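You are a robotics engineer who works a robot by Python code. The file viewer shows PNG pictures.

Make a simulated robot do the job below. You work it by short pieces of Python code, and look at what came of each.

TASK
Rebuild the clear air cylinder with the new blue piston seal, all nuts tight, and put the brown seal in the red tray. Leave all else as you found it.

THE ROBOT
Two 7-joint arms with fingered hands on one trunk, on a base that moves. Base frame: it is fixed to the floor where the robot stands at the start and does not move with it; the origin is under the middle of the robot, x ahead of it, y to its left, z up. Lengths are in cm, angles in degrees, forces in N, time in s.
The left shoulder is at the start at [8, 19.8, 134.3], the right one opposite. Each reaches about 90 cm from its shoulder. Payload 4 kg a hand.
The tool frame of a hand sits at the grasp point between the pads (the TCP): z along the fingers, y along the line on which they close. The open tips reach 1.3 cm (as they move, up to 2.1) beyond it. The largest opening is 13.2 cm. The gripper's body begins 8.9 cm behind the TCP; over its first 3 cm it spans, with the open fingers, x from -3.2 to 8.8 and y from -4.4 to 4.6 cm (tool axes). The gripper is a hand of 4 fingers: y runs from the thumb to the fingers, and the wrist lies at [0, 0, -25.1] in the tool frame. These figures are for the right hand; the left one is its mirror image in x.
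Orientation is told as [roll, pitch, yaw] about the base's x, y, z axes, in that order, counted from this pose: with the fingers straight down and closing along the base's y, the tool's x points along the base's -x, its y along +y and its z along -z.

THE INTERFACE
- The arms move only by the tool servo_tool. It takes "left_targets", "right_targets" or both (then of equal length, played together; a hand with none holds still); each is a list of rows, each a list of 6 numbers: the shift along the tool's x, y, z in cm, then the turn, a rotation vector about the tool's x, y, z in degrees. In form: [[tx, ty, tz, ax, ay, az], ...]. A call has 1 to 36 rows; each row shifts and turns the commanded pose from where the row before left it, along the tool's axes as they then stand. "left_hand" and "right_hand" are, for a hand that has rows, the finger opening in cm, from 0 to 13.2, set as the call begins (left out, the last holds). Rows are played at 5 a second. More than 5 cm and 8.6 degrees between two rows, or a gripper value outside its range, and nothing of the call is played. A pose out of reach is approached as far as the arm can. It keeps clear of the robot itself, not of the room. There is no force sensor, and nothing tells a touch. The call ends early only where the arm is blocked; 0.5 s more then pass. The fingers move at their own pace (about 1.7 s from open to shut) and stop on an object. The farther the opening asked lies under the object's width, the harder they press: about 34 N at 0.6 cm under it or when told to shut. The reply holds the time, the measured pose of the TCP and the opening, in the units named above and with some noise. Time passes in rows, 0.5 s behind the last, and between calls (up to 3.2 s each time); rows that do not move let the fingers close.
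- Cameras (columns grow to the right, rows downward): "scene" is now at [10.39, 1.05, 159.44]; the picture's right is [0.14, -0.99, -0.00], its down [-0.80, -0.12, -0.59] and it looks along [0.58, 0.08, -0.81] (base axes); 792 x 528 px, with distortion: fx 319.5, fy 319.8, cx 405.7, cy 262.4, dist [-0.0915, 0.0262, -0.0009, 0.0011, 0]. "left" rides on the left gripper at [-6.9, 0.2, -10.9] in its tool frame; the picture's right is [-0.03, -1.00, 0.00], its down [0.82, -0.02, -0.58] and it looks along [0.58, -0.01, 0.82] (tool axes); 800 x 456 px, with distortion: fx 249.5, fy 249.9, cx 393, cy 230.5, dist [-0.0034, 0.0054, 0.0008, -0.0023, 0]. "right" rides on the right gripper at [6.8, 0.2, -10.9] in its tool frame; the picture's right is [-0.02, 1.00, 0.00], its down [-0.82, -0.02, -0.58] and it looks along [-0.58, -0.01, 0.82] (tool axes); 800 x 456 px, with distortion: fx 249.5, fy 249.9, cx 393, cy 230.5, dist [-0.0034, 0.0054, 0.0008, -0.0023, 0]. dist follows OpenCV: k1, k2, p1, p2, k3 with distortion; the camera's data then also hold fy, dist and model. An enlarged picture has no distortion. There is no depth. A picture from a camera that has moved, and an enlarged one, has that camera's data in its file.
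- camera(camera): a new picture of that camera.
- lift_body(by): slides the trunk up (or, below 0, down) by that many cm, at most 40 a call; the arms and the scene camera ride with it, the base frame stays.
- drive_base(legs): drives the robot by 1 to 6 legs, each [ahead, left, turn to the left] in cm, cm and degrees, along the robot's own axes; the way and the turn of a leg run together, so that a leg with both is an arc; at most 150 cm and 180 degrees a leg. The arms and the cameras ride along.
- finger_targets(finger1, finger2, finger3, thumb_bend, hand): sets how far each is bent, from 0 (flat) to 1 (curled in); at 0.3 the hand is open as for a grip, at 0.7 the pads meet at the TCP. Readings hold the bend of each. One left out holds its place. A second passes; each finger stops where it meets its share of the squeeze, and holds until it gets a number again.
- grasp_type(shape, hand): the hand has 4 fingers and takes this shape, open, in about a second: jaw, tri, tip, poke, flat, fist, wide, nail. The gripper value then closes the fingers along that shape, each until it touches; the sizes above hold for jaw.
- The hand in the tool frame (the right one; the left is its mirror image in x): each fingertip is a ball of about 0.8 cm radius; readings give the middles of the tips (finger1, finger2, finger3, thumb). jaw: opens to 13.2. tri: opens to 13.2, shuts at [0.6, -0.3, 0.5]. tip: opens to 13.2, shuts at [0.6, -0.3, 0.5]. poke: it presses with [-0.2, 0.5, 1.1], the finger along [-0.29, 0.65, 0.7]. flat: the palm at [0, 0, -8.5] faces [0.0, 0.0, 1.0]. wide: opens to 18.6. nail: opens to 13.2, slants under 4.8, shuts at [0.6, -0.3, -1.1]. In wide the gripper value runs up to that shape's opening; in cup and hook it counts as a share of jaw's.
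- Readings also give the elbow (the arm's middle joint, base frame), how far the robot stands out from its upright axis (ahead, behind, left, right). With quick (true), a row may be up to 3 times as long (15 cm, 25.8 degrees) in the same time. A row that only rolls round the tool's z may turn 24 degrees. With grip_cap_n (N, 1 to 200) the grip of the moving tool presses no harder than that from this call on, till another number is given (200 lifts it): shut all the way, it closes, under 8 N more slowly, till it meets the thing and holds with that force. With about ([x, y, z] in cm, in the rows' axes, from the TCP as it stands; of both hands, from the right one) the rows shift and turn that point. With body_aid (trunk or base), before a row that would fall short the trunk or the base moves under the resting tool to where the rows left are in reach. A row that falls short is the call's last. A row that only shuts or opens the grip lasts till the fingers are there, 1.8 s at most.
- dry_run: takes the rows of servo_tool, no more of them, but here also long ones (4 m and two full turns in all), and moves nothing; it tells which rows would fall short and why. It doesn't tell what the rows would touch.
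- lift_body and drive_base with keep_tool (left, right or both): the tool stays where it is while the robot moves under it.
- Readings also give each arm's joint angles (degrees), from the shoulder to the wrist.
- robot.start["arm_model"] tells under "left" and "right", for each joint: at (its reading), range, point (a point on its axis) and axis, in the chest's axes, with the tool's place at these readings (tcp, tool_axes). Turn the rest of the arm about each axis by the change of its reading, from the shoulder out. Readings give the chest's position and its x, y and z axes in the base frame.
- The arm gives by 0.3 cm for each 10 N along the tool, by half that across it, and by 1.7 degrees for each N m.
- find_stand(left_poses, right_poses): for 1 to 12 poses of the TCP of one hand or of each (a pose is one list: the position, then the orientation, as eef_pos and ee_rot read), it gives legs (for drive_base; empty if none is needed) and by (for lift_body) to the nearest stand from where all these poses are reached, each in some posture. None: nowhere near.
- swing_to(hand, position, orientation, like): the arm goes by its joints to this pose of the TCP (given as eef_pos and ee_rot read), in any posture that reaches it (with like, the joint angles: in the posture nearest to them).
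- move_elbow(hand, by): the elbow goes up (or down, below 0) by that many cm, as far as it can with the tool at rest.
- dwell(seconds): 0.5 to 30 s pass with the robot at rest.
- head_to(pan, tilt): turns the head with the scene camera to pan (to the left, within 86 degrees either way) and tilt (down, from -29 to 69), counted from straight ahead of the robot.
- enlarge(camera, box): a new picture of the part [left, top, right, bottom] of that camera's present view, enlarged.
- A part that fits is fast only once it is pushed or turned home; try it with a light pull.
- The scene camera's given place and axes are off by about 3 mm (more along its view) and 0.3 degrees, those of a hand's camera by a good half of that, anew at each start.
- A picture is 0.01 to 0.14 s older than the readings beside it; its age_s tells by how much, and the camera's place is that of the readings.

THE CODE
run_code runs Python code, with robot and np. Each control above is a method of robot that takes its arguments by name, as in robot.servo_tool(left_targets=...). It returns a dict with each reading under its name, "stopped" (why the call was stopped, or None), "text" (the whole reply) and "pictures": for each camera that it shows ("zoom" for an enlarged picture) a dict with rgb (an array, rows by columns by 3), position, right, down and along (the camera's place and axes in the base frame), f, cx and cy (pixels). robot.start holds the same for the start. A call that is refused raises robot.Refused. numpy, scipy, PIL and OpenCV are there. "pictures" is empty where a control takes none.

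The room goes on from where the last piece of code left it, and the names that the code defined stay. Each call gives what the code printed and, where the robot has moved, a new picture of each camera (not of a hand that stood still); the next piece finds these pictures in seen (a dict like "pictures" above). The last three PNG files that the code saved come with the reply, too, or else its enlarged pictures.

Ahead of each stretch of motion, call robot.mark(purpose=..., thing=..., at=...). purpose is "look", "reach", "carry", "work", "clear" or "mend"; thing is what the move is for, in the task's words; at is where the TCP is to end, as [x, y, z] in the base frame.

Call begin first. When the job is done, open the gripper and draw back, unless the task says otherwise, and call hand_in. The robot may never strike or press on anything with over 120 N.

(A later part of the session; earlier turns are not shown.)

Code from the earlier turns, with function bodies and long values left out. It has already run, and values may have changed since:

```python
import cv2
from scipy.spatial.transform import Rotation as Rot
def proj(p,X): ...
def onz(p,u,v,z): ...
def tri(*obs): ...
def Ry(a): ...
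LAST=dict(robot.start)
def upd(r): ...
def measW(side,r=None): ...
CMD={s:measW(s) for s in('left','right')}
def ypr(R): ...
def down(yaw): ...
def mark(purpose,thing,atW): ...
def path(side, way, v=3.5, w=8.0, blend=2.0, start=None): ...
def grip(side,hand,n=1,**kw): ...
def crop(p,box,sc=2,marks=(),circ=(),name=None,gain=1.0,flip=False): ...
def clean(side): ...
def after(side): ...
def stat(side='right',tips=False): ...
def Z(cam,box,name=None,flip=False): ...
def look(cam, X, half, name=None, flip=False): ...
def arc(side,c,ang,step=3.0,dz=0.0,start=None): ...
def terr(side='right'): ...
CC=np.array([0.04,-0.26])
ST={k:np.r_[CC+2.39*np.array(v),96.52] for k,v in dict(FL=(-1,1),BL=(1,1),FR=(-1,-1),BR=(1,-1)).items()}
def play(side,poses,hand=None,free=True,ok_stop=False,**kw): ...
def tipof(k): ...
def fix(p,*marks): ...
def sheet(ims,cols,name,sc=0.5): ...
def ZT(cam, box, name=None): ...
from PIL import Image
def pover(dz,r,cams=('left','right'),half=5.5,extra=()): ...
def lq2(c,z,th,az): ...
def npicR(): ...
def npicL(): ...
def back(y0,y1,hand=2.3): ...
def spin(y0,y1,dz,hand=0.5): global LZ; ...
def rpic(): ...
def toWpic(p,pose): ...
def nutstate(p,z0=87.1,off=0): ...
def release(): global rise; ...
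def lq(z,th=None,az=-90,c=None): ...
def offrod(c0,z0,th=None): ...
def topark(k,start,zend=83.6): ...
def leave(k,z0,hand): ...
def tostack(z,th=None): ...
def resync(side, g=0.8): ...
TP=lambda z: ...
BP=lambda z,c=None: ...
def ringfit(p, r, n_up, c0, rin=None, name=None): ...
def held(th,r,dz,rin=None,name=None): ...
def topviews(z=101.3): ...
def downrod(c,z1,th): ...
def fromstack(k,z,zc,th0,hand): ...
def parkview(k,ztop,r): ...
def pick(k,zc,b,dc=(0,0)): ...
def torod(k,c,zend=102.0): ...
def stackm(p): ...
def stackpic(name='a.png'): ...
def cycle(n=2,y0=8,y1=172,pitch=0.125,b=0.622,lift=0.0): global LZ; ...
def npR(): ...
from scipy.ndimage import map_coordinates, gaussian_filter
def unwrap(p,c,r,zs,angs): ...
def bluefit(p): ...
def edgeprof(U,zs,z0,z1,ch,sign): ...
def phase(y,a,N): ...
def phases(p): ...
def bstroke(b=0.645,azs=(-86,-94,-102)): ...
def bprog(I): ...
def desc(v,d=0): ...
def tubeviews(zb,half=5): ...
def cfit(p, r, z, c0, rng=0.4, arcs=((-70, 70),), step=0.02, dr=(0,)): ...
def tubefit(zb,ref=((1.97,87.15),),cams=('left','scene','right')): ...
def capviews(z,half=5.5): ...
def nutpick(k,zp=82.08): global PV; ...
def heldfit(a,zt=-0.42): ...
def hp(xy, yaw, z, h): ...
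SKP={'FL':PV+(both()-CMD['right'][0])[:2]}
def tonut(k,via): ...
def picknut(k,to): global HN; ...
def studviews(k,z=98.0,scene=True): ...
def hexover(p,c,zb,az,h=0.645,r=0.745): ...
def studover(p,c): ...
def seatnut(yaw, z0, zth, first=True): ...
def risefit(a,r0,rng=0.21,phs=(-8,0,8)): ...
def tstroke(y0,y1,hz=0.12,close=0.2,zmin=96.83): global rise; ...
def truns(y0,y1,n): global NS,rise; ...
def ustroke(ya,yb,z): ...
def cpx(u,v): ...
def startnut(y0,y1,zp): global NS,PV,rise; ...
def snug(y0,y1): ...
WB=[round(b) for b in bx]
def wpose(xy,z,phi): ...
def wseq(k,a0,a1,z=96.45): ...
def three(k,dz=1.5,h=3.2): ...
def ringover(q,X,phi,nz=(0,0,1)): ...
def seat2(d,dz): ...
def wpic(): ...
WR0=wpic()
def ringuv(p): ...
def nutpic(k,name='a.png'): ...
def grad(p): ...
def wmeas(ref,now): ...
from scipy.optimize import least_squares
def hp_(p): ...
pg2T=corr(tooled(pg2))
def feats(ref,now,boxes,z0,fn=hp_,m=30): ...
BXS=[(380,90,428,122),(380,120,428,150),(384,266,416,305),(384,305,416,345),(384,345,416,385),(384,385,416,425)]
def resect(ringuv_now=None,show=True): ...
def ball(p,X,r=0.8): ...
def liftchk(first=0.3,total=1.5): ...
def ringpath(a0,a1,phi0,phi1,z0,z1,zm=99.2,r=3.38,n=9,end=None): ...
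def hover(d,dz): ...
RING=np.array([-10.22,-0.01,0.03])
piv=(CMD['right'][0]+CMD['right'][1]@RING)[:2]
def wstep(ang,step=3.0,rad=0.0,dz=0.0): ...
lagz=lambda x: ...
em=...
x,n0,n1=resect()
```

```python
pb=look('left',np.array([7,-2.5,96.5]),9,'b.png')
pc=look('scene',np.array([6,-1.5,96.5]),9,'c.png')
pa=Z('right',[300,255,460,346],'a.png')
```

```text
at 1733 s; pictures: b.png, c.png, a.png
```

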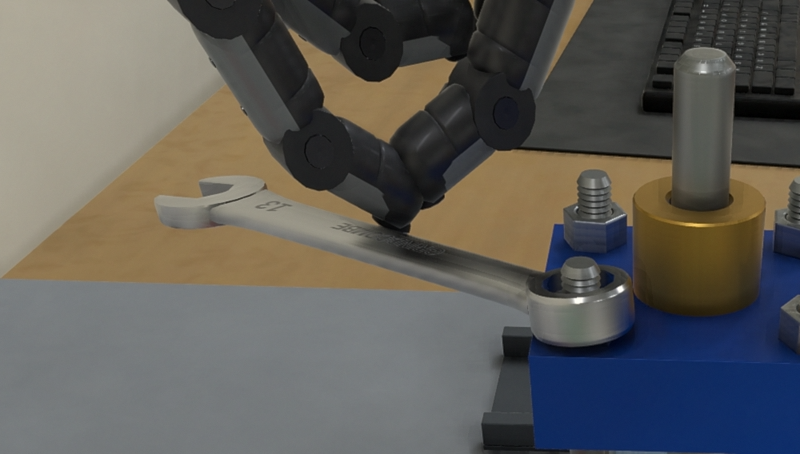

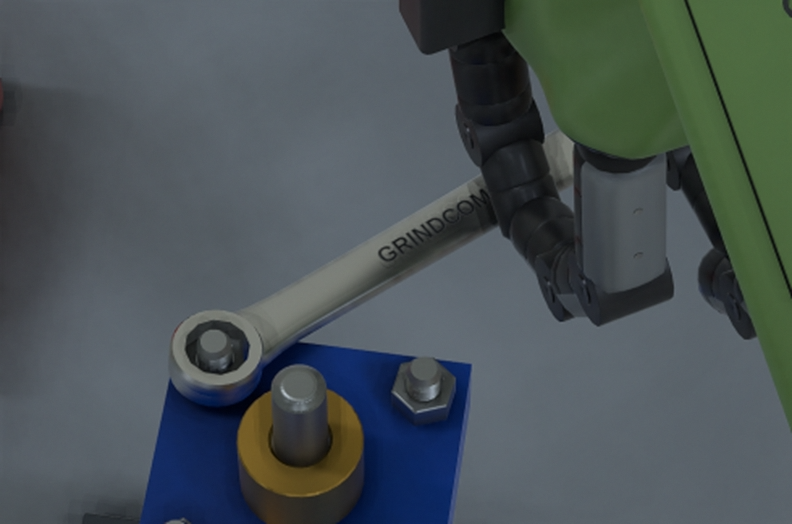

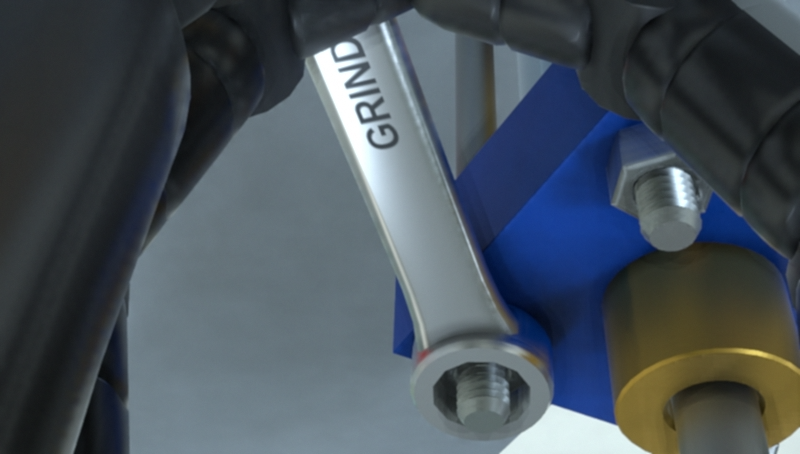

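```python
resync('right',0.8)
P,R=CMD['right']
play('right',[(P+[0,0,z],R) for z in(0.4,1.0,1.3)],free=False)
stat('right',True)
pb=look('left',np.array([7,-2.5,96.5]),8,'b.png')
pc=look('scene',np.array([6,-1.5,96.5]),8,'c.png')
pa=Z('right',[300,245,470,342])
pa2=Z('right',[250,80,440,188])
sheet([pa2['rgb'],pa['rgb']],1,'a.png',1)
```

```text
right t 1734.4 pos [ 7.61 -6.41 98.64] rpy [  0.44   0.15 120.95] err [-0.07 -0.02  0.03] [-0.08  0.08 -0.06] open 0.93 j [-26.  11.  51.  43. 131. 132. -54.] trunk 141.26 stop None
  tips [[1.86, 2.33, 0.55], [-1.82, -0.06, -0.1], [-1.81, -0.92, 0.3], [1.76, 2.28, -1.86]] [0.61, 0.75, 0.7, 0.98]
at 1734 s; pictures: scene, right, b.png, c.png, a.png
```

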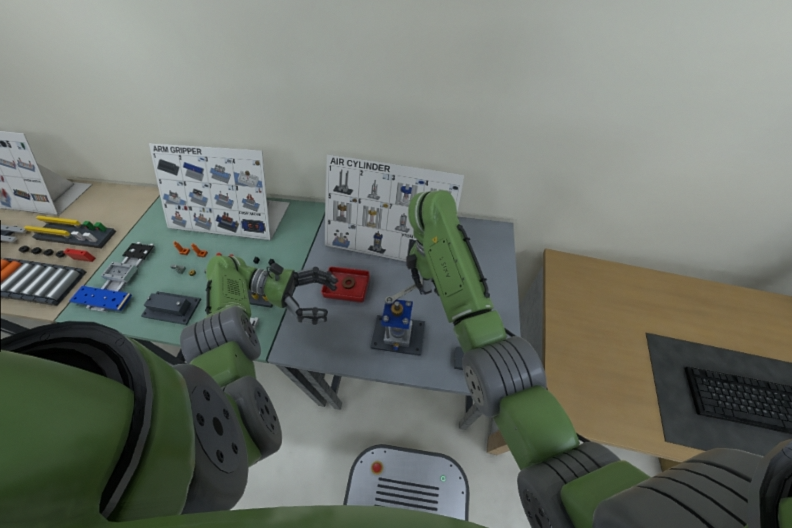

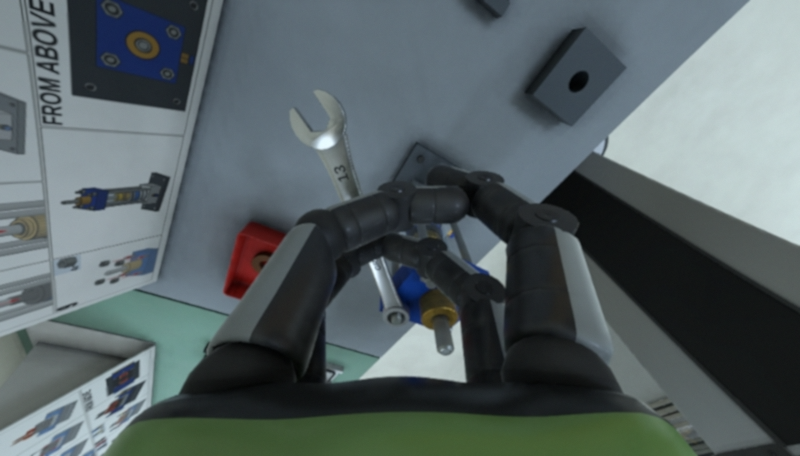

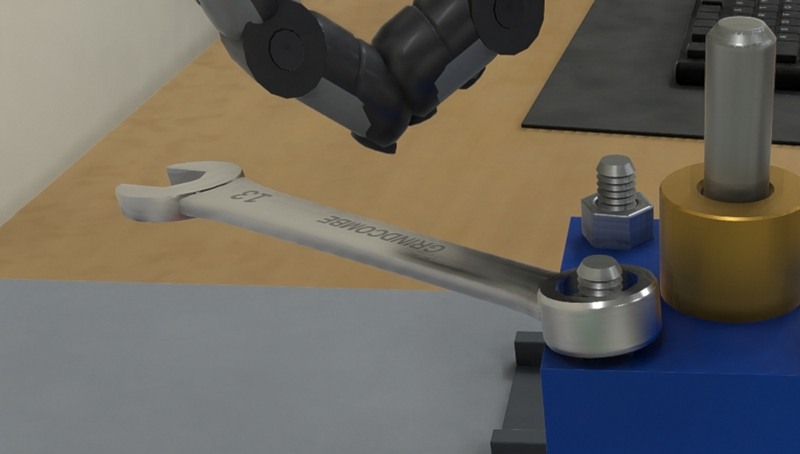

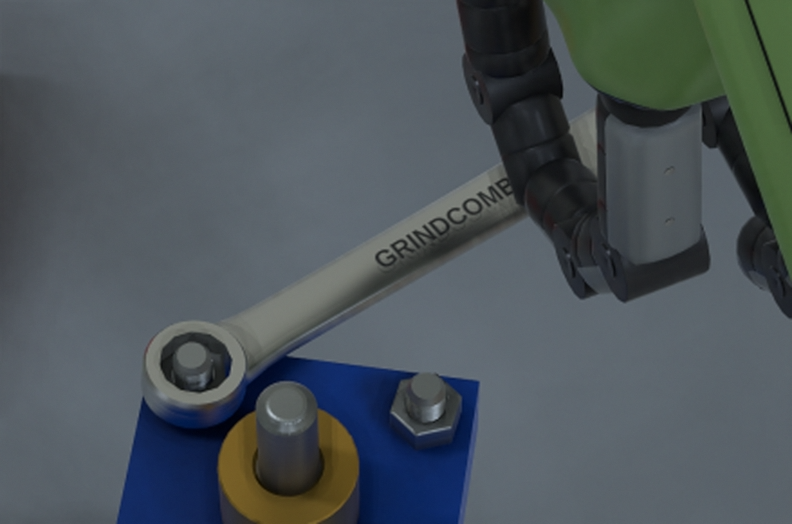

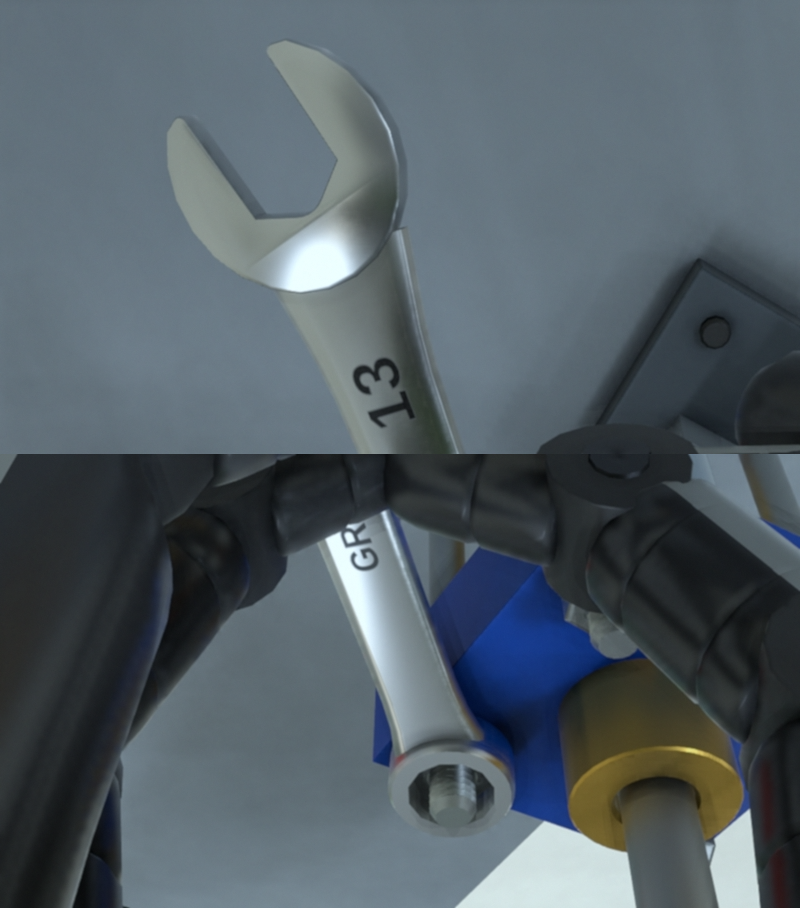

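```python
P,R=clean('right')
pts={'tip':((pa,453,361),(pb,599,262)),'ring':((pa,452,336),(pb,599,284)),'G':((pa,363,105),(pb,430,249)),'3':((pa2,377,376),(pb,252,195)),'jawA':((pa2,278,46),(pb,170,167)),'jawB':((pa2,178,121),(pb,120,186))}
XS={}
for k,o in pts.items():
    X,e=tri(*o);XS[k]=X;print(k,X,e,'tool',R.T@(X-P))
print('d ring-G',np.linalg.norm(XS['ring']-XS['G']),'ring-3',np.linalg.norm(XS['ring']-XS['3']))
d=XS['3']-XS['G'];print('droop',np.degrees(np.arctan2(d[2],np.hypot(*d[:2]))),'phi',np.degrees(np.arctan2(d[1],d[0])))
d=XS['3']-XS['ring'];print('droop',np.degrees(np.arctan2(d[2]+0.12,np.hypot(*d[:2]))),'phi',np.degrees(np.arctan2(d[1],d[0])))
hx=d+[0,0,.12];hx/=np.linalg.norm(hx);dj=XS['jawA']-XS['jawB'];dj-=hx*(dj@hx);print('roll (A higher +)',np.degrees(np.arcsin(dj[2]/np.linalg.norm(dj))))
qb=fix(pb,('BL',(599,262)));qc=fix(pc,('BL',(191,356)))
Xr=tri((qb,599,284),(qc,194,361));Xg=tri((qb,430,249),(qc,385,258));print(Xr,Xg)
```

```text
tip [ 2.55  2.22 97.85] [0.03, 0.03] tool [-10.01  -0.1    0.77]
ring [ 2.58  2.14 97.44] [0.02, 0.02] tool [-9.92 -0.09  1.17]
G [ 6.08 -1.16 96.66] [0.07, 0.07] tool [-5.29 -1.4   1.96]
3 [11.07 -6.21 95.71] [0.05, 0.05] tool [ 1.6  -3.09  2.91]
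jawA [13.79 -9.24 95.19] [0.03, 0.03] tool [ 5.59 -3.87  3.44]
jawB [14.58 -7.85 95.23] [0.02, 0.02] tool [ 4.81 -5.27  3.38]
d ring-G 4.870089633151091 ring-3 12.025012004177595
droop -7.622923396646317 phi -45.33466132306644
droop -7.70384479333051 phi -44.53282364277261
roll (A higher +) 0.5883332791986641
(array([ 2.48,  2.1 , 97.45]), [0.04, 0.04]) (array([ 5.99, -1.32, 96.59]), [0.01, 0.01])
at 1734 s; pictures: none, as the robot has not moved
```

```python
resync('right',0.8)
phi=-44.8;Rg=down(phi+180)@Ry(-7.9)
hx=Rg[:,0];top=XS['3']-hx*(12.05-10.2)
Pg=top-Rg[:,2]*0.1;print(Pg)
mark('mend','wrench',Pg)
P,R=CMD['right']
ps=path('right',[(Pg+[0,0,2.5],Rg),(Pg,Rg)],v=0.7,w=3.0,blend=1.5)
print(len(ps),[round(p_[2],1) for p_,_ in ps])
play('right',ps,hand=2.6,free=False)
stat('right',True)
x,n0,n1=resect()
Image.fromarray(n0['rgb']).save('a.png')
pb=look('left',np.array([7,-2.5,96.5]),8,'b.png')
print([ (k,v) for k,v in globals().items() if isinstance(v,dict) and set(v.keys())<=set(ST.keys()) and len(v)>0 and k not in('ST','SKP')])
```

```text
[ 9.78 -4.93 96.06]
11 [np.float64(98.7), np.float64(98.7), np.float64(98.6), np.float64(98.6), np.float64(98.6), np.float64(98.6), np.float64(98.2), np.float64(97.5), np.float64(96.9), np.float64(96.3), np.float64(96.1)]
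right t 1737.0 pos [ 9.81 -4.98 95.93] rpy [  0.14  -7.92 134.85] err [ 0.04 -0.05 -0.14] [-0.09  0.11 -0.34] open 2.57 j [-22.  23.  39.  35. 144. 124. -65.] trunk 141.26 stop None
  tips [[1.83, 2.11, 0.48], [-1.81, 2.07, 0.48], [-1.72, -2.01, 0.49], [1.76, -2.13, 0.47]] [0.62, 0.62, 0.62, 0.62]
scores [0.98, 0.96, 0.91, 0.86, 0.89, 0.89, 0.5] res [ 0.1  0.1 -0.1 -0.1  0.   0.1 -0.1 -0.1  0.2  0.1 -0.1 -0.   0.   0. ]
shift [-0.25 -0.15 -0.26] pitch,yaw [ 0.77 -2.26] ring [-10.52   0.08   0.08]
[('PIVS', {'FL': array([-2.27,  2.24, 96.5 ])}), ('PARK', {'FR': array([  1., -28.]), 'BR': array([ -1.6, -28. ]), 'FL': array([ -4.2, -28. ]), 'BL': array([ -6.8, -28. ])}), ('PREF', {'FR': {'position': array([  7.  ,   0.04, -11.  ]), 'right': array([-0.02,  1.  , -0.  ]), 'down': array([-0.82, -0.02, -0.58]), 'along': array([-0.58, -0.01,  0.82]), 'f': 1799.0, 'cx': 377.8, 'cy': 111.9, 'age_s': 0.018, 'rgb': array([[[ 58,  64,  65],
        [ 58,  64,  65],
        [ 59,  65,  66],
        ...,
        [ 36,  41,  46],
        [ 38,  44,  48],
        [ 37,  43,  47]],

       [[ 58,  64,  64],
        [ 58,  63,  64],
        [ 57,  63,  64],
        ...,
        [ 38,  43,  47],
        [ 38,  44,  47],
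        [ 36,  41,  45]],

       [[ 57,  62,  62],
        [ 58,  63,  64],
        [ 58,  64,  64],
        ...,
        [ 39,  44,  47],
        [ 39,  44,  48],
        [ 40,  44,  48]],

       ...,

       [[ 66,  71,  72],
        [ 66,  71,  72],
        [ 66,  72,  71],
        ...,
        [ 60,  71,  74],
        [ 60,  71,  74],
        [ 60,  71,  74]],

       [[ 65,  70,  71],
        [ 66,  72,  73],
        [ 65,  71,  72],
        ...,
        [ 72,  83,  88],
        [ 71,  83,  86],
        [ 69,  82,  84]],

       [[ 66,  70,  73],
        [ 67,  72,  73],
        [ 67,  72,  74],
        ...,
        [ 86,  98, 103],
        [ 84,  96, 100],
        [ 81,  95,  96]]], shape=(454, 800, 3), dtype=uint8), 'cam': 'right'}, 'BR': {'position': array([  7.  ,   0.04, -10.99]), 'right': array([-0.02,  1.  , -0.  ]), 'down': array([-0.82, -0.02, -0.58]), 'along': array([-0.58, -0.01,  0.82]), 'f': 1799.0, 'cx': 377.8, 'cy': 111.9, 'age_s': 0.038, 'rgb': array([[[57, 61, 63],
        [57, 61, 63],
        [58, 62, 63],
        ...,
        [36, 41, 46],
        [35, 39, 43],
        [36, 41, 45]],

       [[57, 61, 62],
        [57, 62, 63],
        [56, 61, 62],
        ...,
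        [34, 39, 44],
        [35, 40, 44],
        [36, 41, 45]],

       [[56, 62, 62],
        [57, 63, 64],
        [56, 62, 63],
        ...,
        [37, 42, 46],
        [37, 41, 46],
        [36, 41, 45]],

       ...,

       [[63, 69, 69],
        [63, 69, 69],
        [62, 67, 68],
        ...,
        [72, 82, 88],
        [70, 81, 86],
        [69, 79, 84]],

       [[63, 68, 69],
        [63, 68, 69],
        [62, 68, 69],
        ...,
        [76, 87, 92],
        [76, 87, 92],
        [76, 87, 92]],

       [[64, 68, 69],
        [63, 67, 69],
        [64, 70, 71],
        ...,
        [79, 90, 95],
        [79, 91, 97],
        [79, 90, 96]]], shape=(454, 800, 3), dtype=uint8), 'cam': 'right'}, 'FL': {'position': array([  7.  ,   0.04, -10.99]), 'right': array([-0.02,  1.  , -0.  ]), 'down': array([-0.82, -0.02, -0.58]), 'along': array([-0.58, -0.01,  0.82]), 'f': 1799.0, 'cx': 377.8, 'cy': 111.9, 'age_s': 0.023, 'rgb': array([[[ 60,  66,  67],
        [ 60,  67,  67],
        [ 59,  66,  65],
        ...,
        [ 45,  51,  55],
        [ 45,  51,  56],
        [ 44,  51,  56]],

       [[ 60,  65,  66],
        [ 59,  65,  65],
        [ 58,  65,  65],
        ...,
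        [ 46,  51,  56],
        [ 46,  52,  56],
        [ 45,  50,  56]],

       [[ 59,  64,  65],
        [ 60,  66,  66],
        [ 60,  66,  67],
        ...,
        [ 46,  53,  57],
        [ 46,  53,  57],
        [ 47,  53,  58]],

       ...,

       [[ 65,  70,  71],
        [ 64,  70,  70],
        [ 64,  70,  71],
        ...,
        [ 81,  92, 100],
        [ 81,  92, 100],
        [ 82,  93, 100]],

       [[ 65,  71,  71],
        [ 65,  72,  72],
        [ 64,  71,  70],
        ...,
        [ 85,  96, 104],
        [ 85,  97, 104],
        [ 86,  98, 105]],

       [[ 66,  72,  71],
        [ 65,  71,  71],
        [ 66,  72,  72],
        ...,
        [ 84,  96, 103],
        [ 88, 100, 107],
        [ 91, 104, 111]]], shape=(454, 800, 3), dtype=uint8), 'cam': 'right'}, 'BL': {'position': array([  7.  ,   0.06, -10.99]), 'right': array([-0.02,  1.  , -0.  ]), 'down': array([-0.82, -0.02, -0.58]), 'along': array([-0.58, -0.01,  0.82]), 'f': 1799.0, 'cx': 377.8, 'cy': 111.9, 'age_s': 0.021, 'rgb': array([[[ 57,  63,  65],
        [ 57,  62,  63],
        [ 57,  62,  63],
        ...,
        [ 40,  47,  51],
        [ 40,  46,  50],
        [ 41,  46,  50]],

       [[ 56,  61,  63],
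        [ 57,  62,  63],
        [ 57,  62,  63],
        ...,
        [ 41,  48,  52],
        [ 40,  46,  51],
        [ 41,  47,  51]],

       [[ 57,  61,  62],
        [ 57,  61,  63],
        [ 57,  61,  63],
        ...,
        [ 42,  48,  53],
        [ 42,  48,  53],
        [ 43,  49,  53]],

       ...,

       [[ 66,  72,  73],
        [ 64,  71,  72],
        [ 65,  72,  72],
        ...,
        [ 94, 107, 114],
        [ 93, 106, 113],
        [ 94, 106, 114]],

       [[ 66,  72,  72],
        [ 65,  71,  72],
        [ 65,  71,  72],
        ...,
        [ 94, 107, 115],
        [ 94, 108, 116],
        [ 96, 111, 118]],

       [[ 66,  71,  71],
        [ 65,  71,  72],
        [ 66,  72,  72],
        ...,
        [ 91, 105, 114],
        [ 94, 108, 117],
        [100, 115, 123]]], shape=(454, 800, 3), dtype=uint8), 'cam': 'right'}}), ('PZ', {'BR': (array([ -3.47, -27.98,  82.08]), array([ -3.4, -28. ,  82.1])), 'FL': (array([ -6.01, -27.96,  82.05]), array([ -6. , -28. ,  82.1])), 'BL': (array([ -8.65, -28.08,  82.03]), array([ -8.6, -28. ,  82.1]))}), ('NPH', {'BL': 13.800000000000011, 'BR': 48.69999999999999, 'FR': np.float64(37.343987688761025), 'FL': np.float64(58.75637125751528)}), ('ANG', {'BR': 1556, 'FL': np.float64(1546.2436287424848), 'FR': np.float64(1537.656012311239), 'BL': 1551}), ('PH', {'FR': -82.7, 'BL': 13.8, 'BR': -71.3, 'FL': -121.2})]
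at 1737 s; pictures: scene, right, a.png, b.png
```

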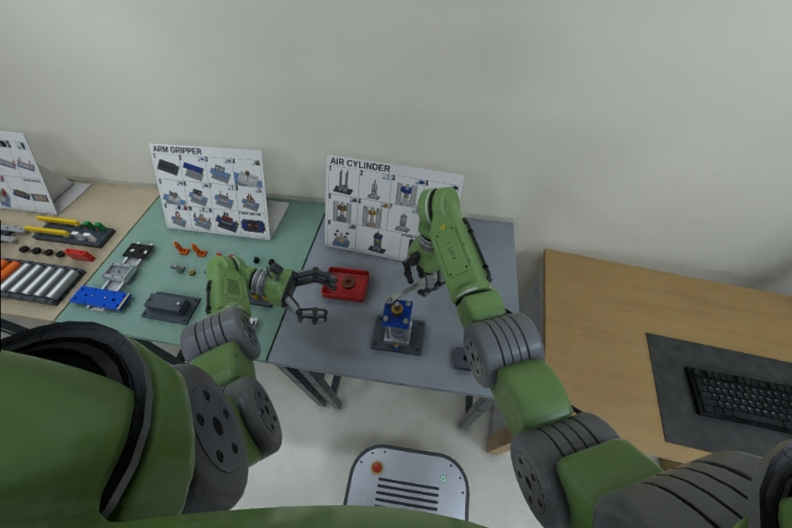

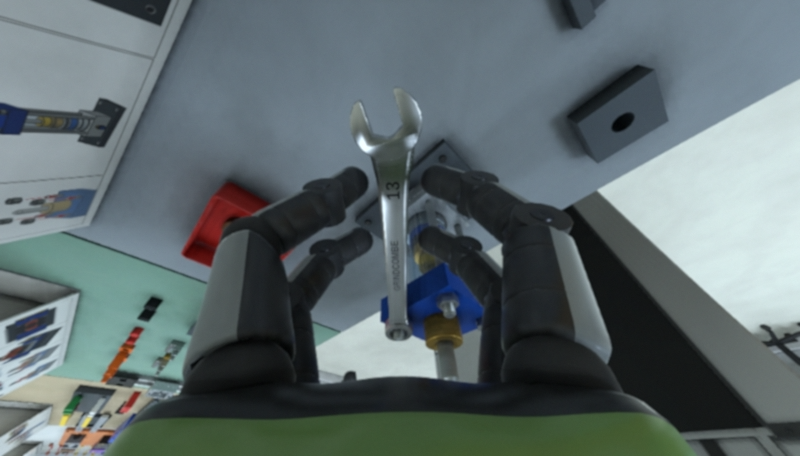

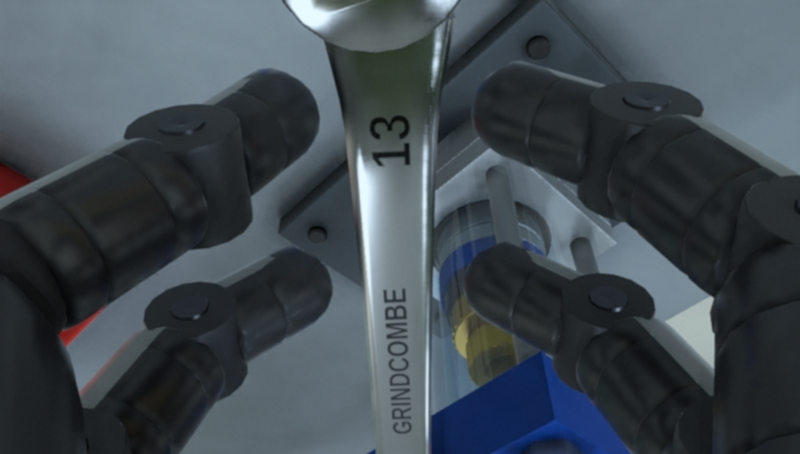

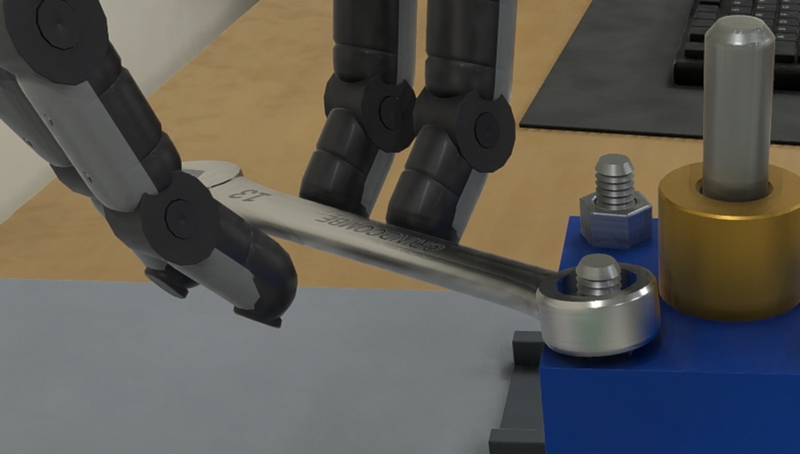

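```python
def ringfind(p,uv0=None):
    # fit outer and inner outline of the ring's top in the tool-frame picture
    im=cv2.GaussianBlur(np.log(p['rgb'].astype(np.float32)+20),(0,0),1.0)
    G=np.sqrt((cv2.Sobel(im,cv2.CV_32F,1,0)**2+cv2.Sobel(im,cv2.CV_32F,0,1)**2).sum(2))**0.5
    X0=np.array([-10.3,0,0.1]);c=proj(p,X0);a=np.radians(np.arange(0,360,4))
    pts=np.r_[proj(p,X0+0.725*np.c_[np.cos(a),np.sin(a),0*a])[(np.abs(np.sin(a))>0.55)|(np.cos(a)>0)],proj(p,X0+0.985*np.c_[np.cos(a),np.sin(a),0*a])]-c
    best=(-1,)
    for du in range(-60,110,2):
        for dv in range(-60,50,2):
            q=pts+c+[du,dv];s=map_coordinates(G,[q[:,1],q[:,0]],order=1,mode='nearest').mean()
            if s>best[0]: best=(s,c+[du,dv])
    c1=best[1]
    for du in np.arange(-2,2.1,.5):
        for dv in np.arange(-2,2.1,.5):
            q=pts+c1+[du,dv];s=map_coordinates(G,[q[:,1],q[:,0]],order=1,mode='nearest').mean()
            if s>best[0]: best=(s,c1+[du,dv])
    return best[1],pts+best[1]
uv,pp=ringfind(WR0[1]);print(uv,proj(WR0[1],[-10.28,-0.17,0.2]));RREF0=onz(WR0[1],*uv,0.2);print(RREF0)
def resect(show=True):
    n0=ZT('right',WB);n1=ZT('right',[345,290,445,347])
    F=feats(pg2T,n0,BXS,0.32,m=40);uv,pp=ringfind(n1)
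    F.append((RREF0,n1,uv,1));n1['pp']=pp
    def res(q):
        Rq=Rot.from_rotvec(np.radians([0,q[3],q[4]])).as_matrix()
        return np.concatenate([(proj(p,Rq@X+q[:3])-uv)*734/p['f']*(s>0.6) for X,p,uv,s in F])
    o=least_squares(res,np.zeros(5))
    if show: print('scores',[f[3] for f in F],'res',np.round(o.fun,1))
    Rq=Rot.from_rotvec(np.radians([0,o.x[3],o.x[4]])).as_matrix()
    print('shift',o.x[:3],'pitch,yaw',o.x[3:],'ring',Rq@RREF0+o.x[:3])
    return o.x,n0,n1
x,n0,n1=resect()
crop(n1,(250,200,600,454),2,marks=n1['pp'][::5],name='a.png');
```

```text
[403.55 331.16] [401.68 323.29]
[-10.41  -0.15   0.2 ]
scores [0.98, 0.96, 0.91, 0.86, 0.89, 0.9, 1] res [ 0.3 -0.1  0.1 -0.1 -0.1  0.4 -0.3  0.1 -0.1 -0.  -0.5 -0.5  0.6  0.1]
shift [-0.17 -0.15 -0.4 ] pitch,yaw [ 1.64 -2.15] ring [-10.57   0.08   0.1 ]
at 1737 s; pictures: a.png
```

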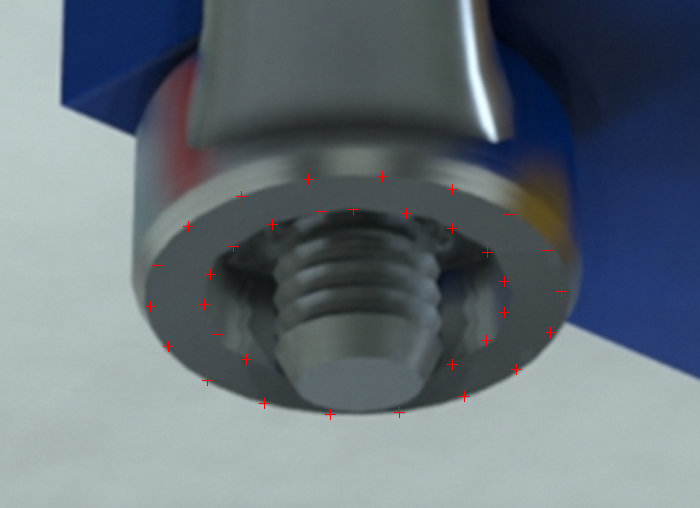

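```python
P,R=CMD['right']
play('right',[(P+R@[-0.3,-0.05,-0.13],R)],free=False)
x,n0,n1=resect()
if -0.3<x[2]<-0.12:
    grip('right',0,1,grip_cap_n=12)
    x,n0,n1=resect()
stat('right',True)
Image.fromarray(n0['rgb']).save('a.png')
pb=look('left',np.array([7,-2.5,96.5]),8,'b.png')
```

```text
scores [0.97, 0.96, 0.9, 0.9, 0.88, 0.93, 1] res [ 0.3 -0.1  0.2 -0.  -0.2  0.3 -0.4  0.1 -0.1 -0.1 -0.6 -0.4  0.7  0.1]
shift [ 0.11 -0.1  -0.25] pitch,yaw [ 1.69 -2.15] ring [-10.29   0.14   0.25]
scores [0.97, 0.97, 0.92, 0.91, 0.92, 0.93, 1] res [ 0.4 -0.   0.3 -0.  -0.2  0.2 -0.4  0.1 -0.4 -0.1 -0.8 -0.3  1.   0.1]
shift [ 0.11 -0.06 -0.12] pitch,yaw [ 0.77 -1.83] ring [-10.3    0.11   0.22]
right t 1739.0 pos [ 9.68 -4.67 96.16] rpy [  0.08  -7.95 134.97] err [ 0.06  0.02 -0.07] [-0.02  0.09 -0.22] open 1.08 j [-23.  23.  40.  35. 144. 125. -65.] trunk 141.26 stop None
  tips [[1.87, 1.35, 0.44], [-1.68, 1.29, 0.44], [-1.76, -1.25, 0.55], [1.86, -1.13, 0.52]] [0.67, 0.67, 0.68, 0.67]
at 1739 s; pictures: scene, right, a.png, b.png
```

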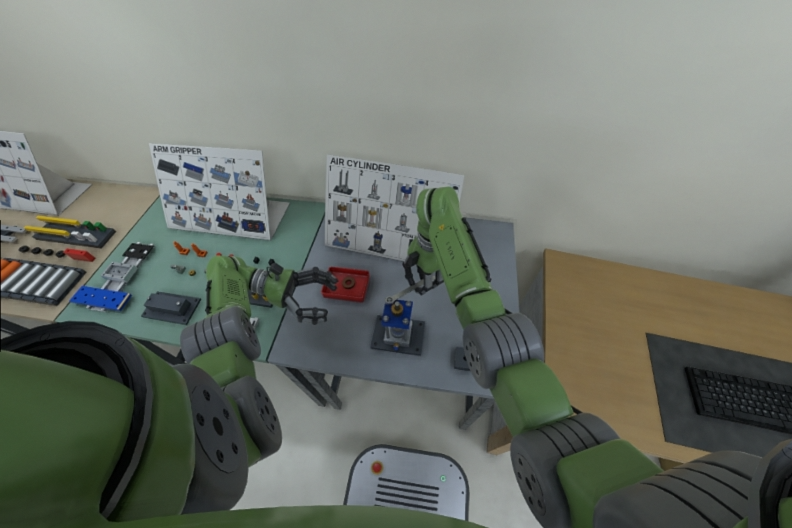

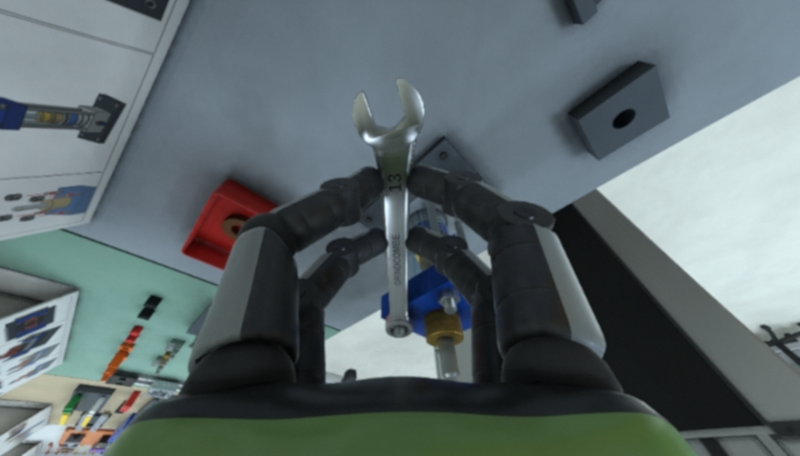

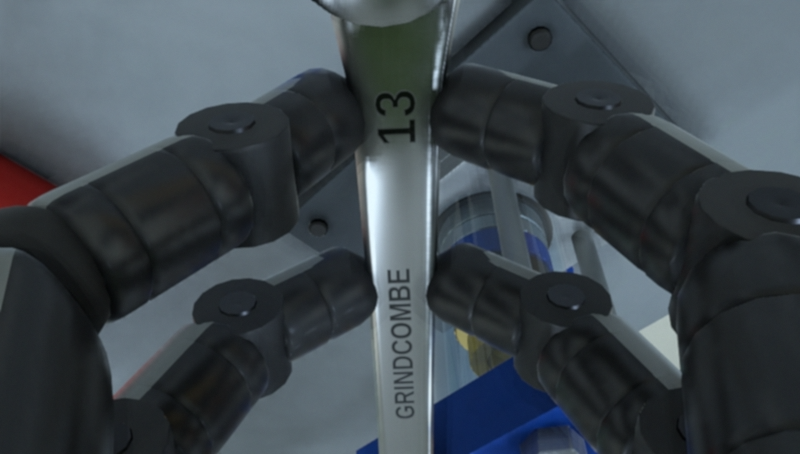

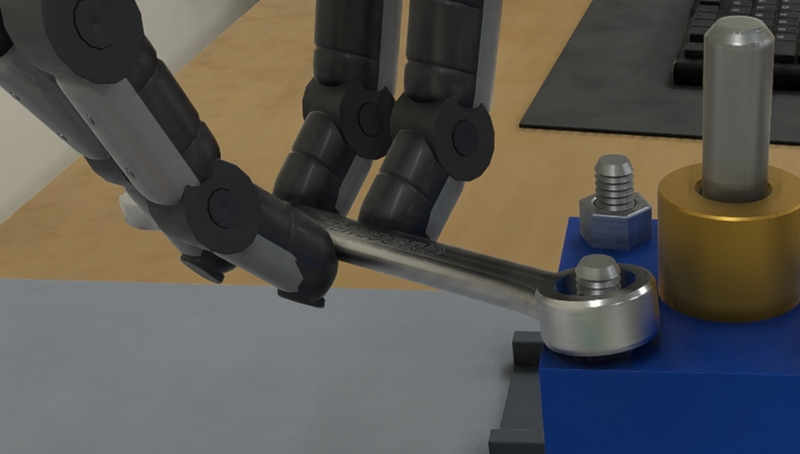

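```python
grip('right',0,1,grip_cap_n=200)
x,n0,n1=resect()
assert x[2]>-0.3 and min(abs(t[1]) for t in LAST['right_fingertips'])>0.8
resync('right',0.8)
P,R=CMD['right'];pv=np.array([-10.22,0.08,0.88]);Xp=P+R@pv
ps=[]
for s in (0.2,0.45,0.7,0.9,1):
    Rn=R@Ry(7.7*s);ps.append((Xp+[0,0,0.05*s]-Rn@pv,Rn))
play('right',ps,free=False)
stat('right',True);print(terr(),CMD['right'][1].T@(measW('right')[0]-CMD['right'][0]))
mark('clear','nut',CMD['right'][0]+[0,0,1.5])
print(liftchk())
stat('right',True)
pb=look('left',np.array([5,0,97.5]),7,'b.png')
```

```text
scores [0.98, 0.97, 0.92, 0.9, 0.9, 0.92, 1] res [ 0.5 -0.1  0.3 -0.  -0.2  0.2 -0.4  0.2 -0.4 -0.1 -0.8 -0.3  1.   0.1]
shift [ 0.12 -0.03 -0.17] pitch,yaw [ 0.96 -1.7 ] ring [-10.29   0.12   0.2 ]
right t 1741.0 pos [ 9.74 -4.81 97.53] rpy [  0.13  -0.25 135.18] err [ 0.07 -0.13 -0.06] [-0.07  0.01  0.13] open 0.95 j [-26.  18.  44.  38. 136. 126. -63.] trunk 141.26 stop None
  tips [[1.82, 1.1, 0.39], [-1.87, 1.04, 0.34], [-1.9, -0.86, 0.29], [1.79, -0.91, 0.35]] [0.69, 0.7, 0.7, 0.68]
(array([0.14, 0.04, 0.06]), array([-0.06,  0.04, -0.13])) [-0.06 -0.06 -0.05]
shift [ 0.13 -0.04 -0.19] pitch,yaw [ 0.75 -1.52] ring [-10.27   0.08   0.15]
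shift [ 0.13 -0.04 -0.19] pitch,yaw [ 0.67 -1.52] ring [-10.27   0.08   0.13]
ring lag -0.02 (array([-0.01, -0.01, -0.03]), array([-0.15, -0.03, -0.13]))
shift [ 0.13 -0.04 -0.19] pitch,yaw [ 0.69 -1.52] ring [-10.28   0.08   0.14]
ring lag -0.01
True
right t 1744.7 pos [ 9.7  -4.69 99.06] rpy [  0.15  -0.22 135.12] err [ 0.03 -0.02 -0.04] [-0.1   0.01  0.07] open 0.95 j [-26.  18.  47.  37. 134. 128. -65.] trunk 141.26 stop None
  tips [[1.82, 1.1, 0.39], [-1.87, 1.04, 0.34], [-1.9, -0.86, 0.29], [1.79, -0.91, 0.35]] [0.69, 0.7, 0.7, 0.68]
at 1745 s; pictures: scene, right, b.png
```

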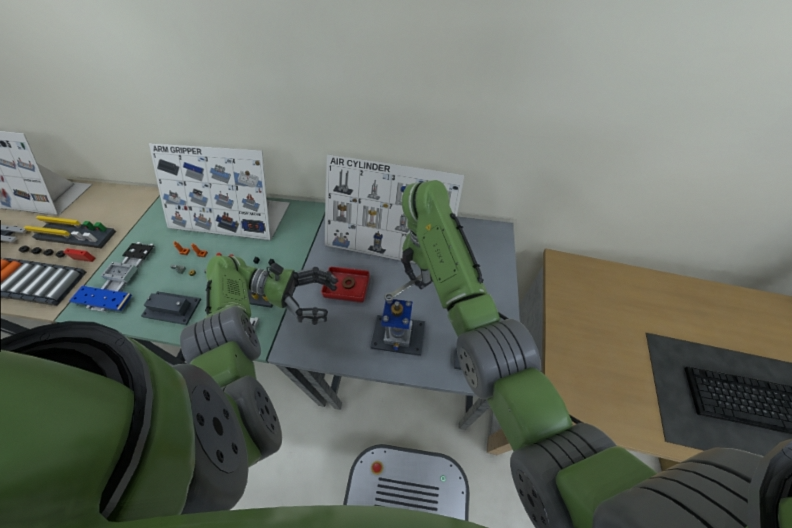

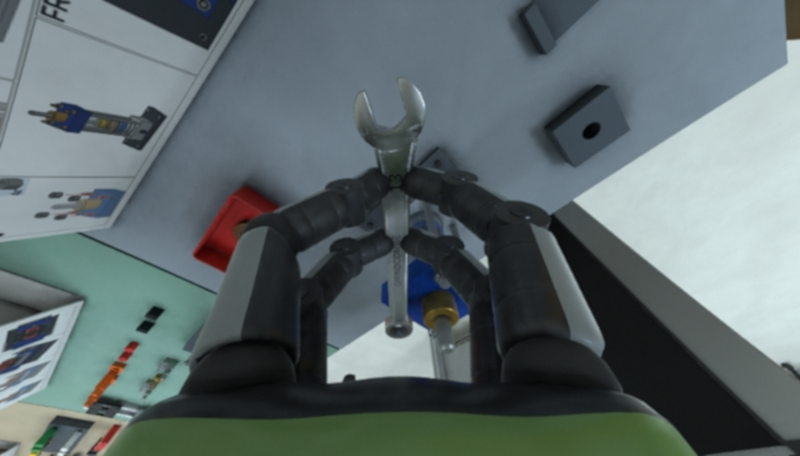

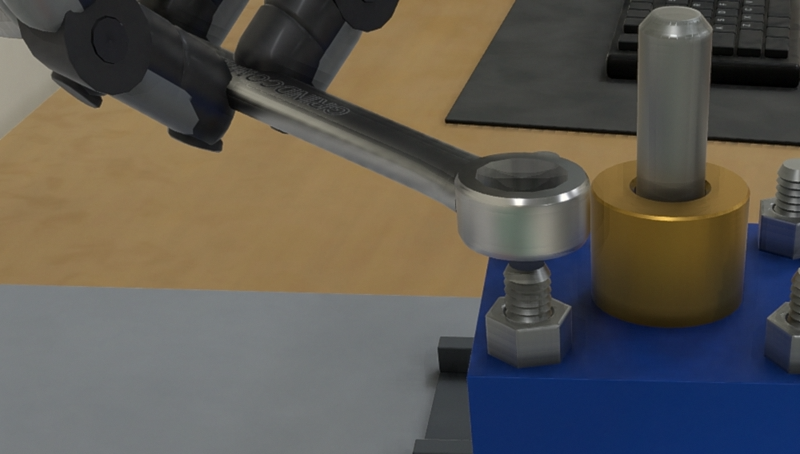

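```python
RING=np.array([-10.12,0.06,0.14]);RH=Ry(0.8)
resync('right',0.8)
P,R=CMD['right']
way=[(P+[0,0,0.4],R)]+ringpath(45,-45,-44.9,-71.3,0,0,zm=98.9,n=5)+[wpose(SKP['BR'],98.8,-71.3),wpose(SKP['BR'],98.15,-71.3)]
ps=path('right',way,v=1.6,w=6,blend=1.5)
rr=np.array([p_+R_@(RING+[0,0,.9]) for p_,R_ in ps]);print(len(ps),np.round(np.c_[rr,np.linalg.norm(rr[:,:2]-CC[:2],axis=1)],2))
mark('carry','wrench',wpose(SKP['BR'],96.5,-71.3)[0])
play('right',ps)
stat('right',True)
pa,pb,pc=three('BR',1.7)
for p_ in (pa,pb,pc): print({k:proj(p_,tipof(k)) for k in ST})
```

```text
8 [[ 2.54  2.22 98.37  3.52]
 [ 2.93  1.53 98.77  3.4 ]
 [ 3.26  0.6  98.9   3.34]
 [ 3.33 -0.32 98.9   3.29]
 [ 3.15 -1.18 98.89  3.25]
 [ 2.78 -1.95 98.85  3.22]
 [ 2.46 -2.46 98.48  3.27]
 [ 2.41 -2.53 98.15  3.29]]
right t 1746.8 pos [  5.82 -12.1   99.11] rpy [ -0.01  -0.78 108.68] err [0.08 0.01 0.05] [-0.01 -0.01 -0.01] open 0.95 j [-20.  -1.  58.  51. 128. 138. -52.] trunk 141.26 stop None
  tips [[1.82, 1.1, 0.39], [-1.87, 1.04, 0.34], [-1.9, -0.86, 0.29], [2.0, -0.85, 0.36]] [0.69, 0.7, 0.7, 0.68]
{'FL': array([700.  , 457.55]), 'BL': array([247.63, 383.01]), 'FR': array([904.16, 193.77]), 'BR': array([399.62,  98.15])}
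{'FL': array([924.96, 493.54]), 'BL': array([375.32, 477.63]), 'FR': array([887.79, 290.  ]), 'BR': array([403.19, 275.44])}
{'FL': array([ 67.8 , 490.09]), 'BL': array([118.01, 238.76]), 'FR': array([354.  , 528.17]), 'BR': array([394.28, 274.2 ])}
at 1747 s; pictures: scene, right, a.png, b.png, c.png
```

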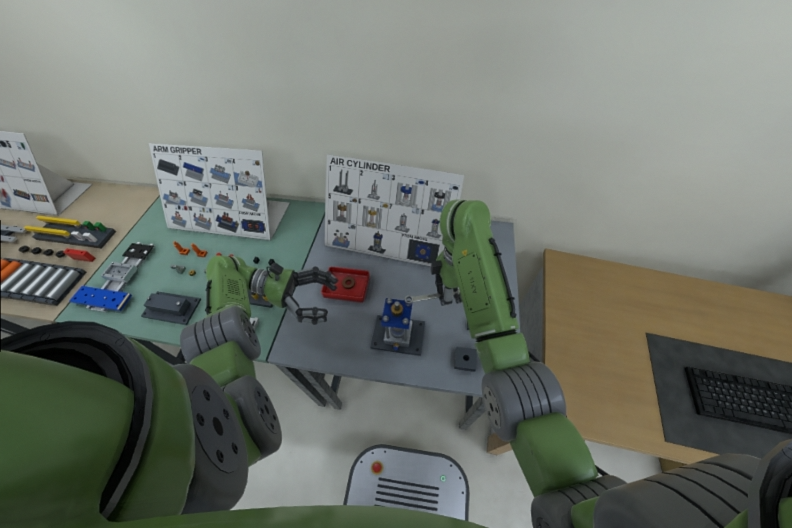

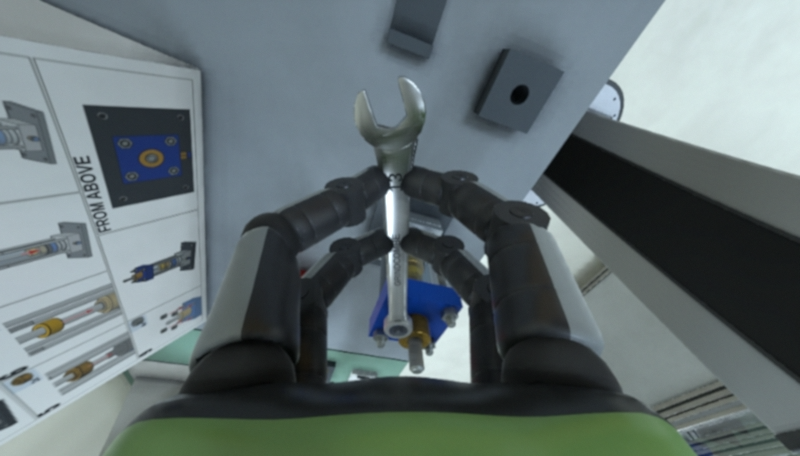

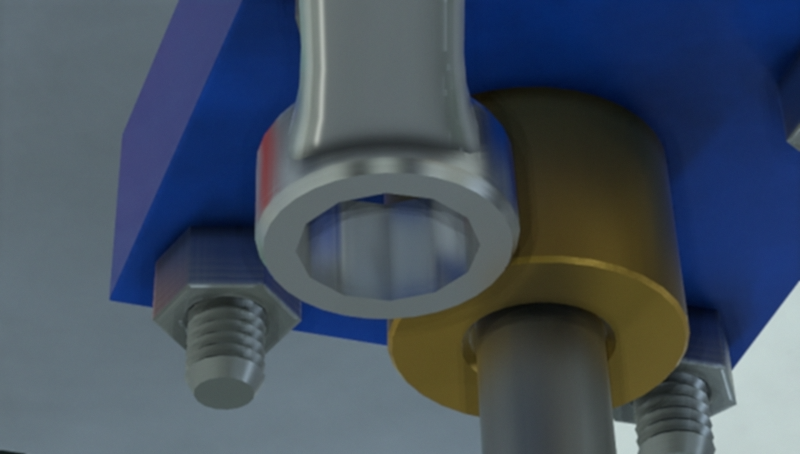

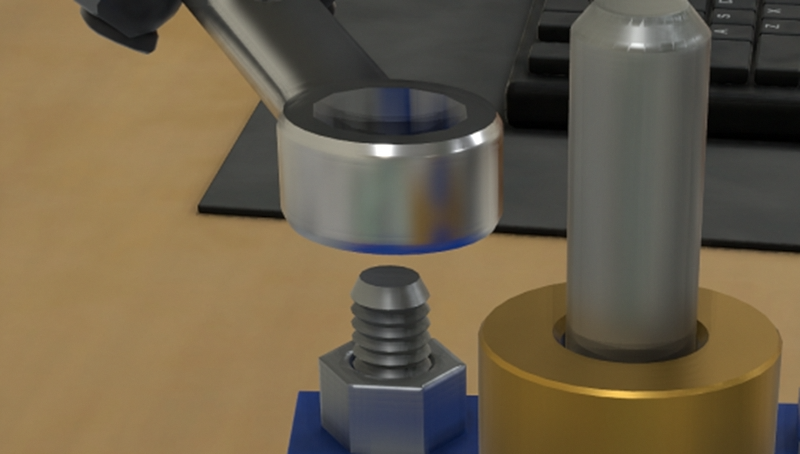

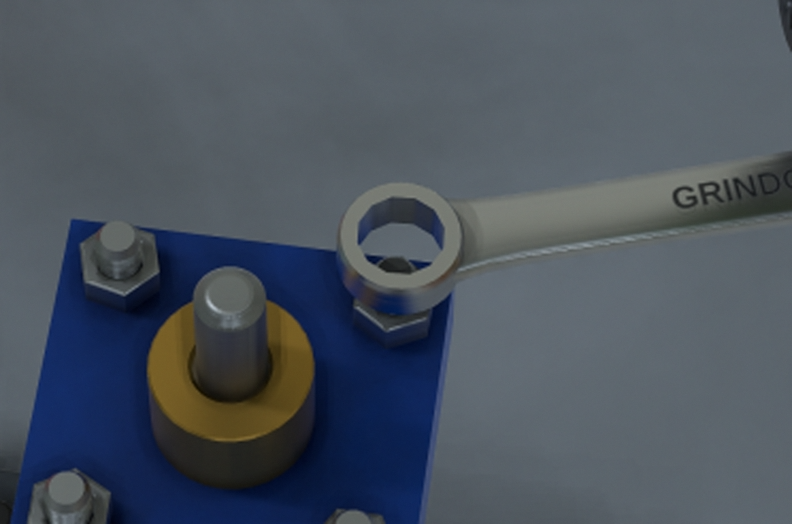

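```python
qa=fix(pa,('BL',(225,393)));qb=fix(pb,('BR',(390,277)));qc=fix(pc,('BL',(118,236)),('FL',(68,488)))
oa,ob,oc=(qa,388,247),(qb,390,111),(qc,401,235)
for o in [(oa,ob,oc),(ob,oc),(oa,ob),(oa,oc)]:
    X,e=tri(*o);print(X,e,X[:2]-ST['BR'][:2])
X,e=tri(oa,ob,oc);d=ST['BR'][:2]-X[:2]
assert max(e)<0.06 and np.linalg.norm(d)<0.35
resync('right',0.7)
hover(d,98.12-X[2])
pa,pb,pc=three('BR',1.0)
for p_ in (pa,pb,pc): print({k:proj(p_,tipof(k)) for k in ST})
```

```text
[ 2.4  -2.75 99.18] [0.01, 0.0, 0.01] [-0.03 -0.1 ]
[ 2.39 -2.76 99.18] [0.01, 0.01] [-0.04 -0.11]
[ 2.4  -2.74 99.18] [0.0, 0.0] [-0.03 -0.09]
[ 2.39 -2.75 99.18] [0.01, 0.01] [-0.04 -0.1 ]
right t 1748.0 pos [  5.73 -11.95  97.95] rpy [  0.08  -0.86 108.79] err [-0.05  0.04 -0.07] [0.06 0.04 0.13] open 0.95 j [-20.  -0.  56.  52. 130. 136. -50.] trunk 141.26 stop None
moved [-0.09  0.15 -1.16]
{'FL': array([703.58, 525.38]), 'BL': array([239.9 , 453.47]), 'FR': array([916.28, 268.24]), 'BR': array([396.48, 174.58])}
{'FL': array([919.87, 412.45]), 'BL': array([370.02, 396.6 ]), 'FR': array([883.37, 208.57]), 'BR': array([398.63, 194.06])}
{'FL': array([ 67.49, 466.98]), 'BL': array([117.69, 215.86]), 'FR': array([353.56, 505.01]), 'BR': array([393.84, 251.26])}
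at 1748 s; pictures: scene, right, a.png, b.png, c.png
```

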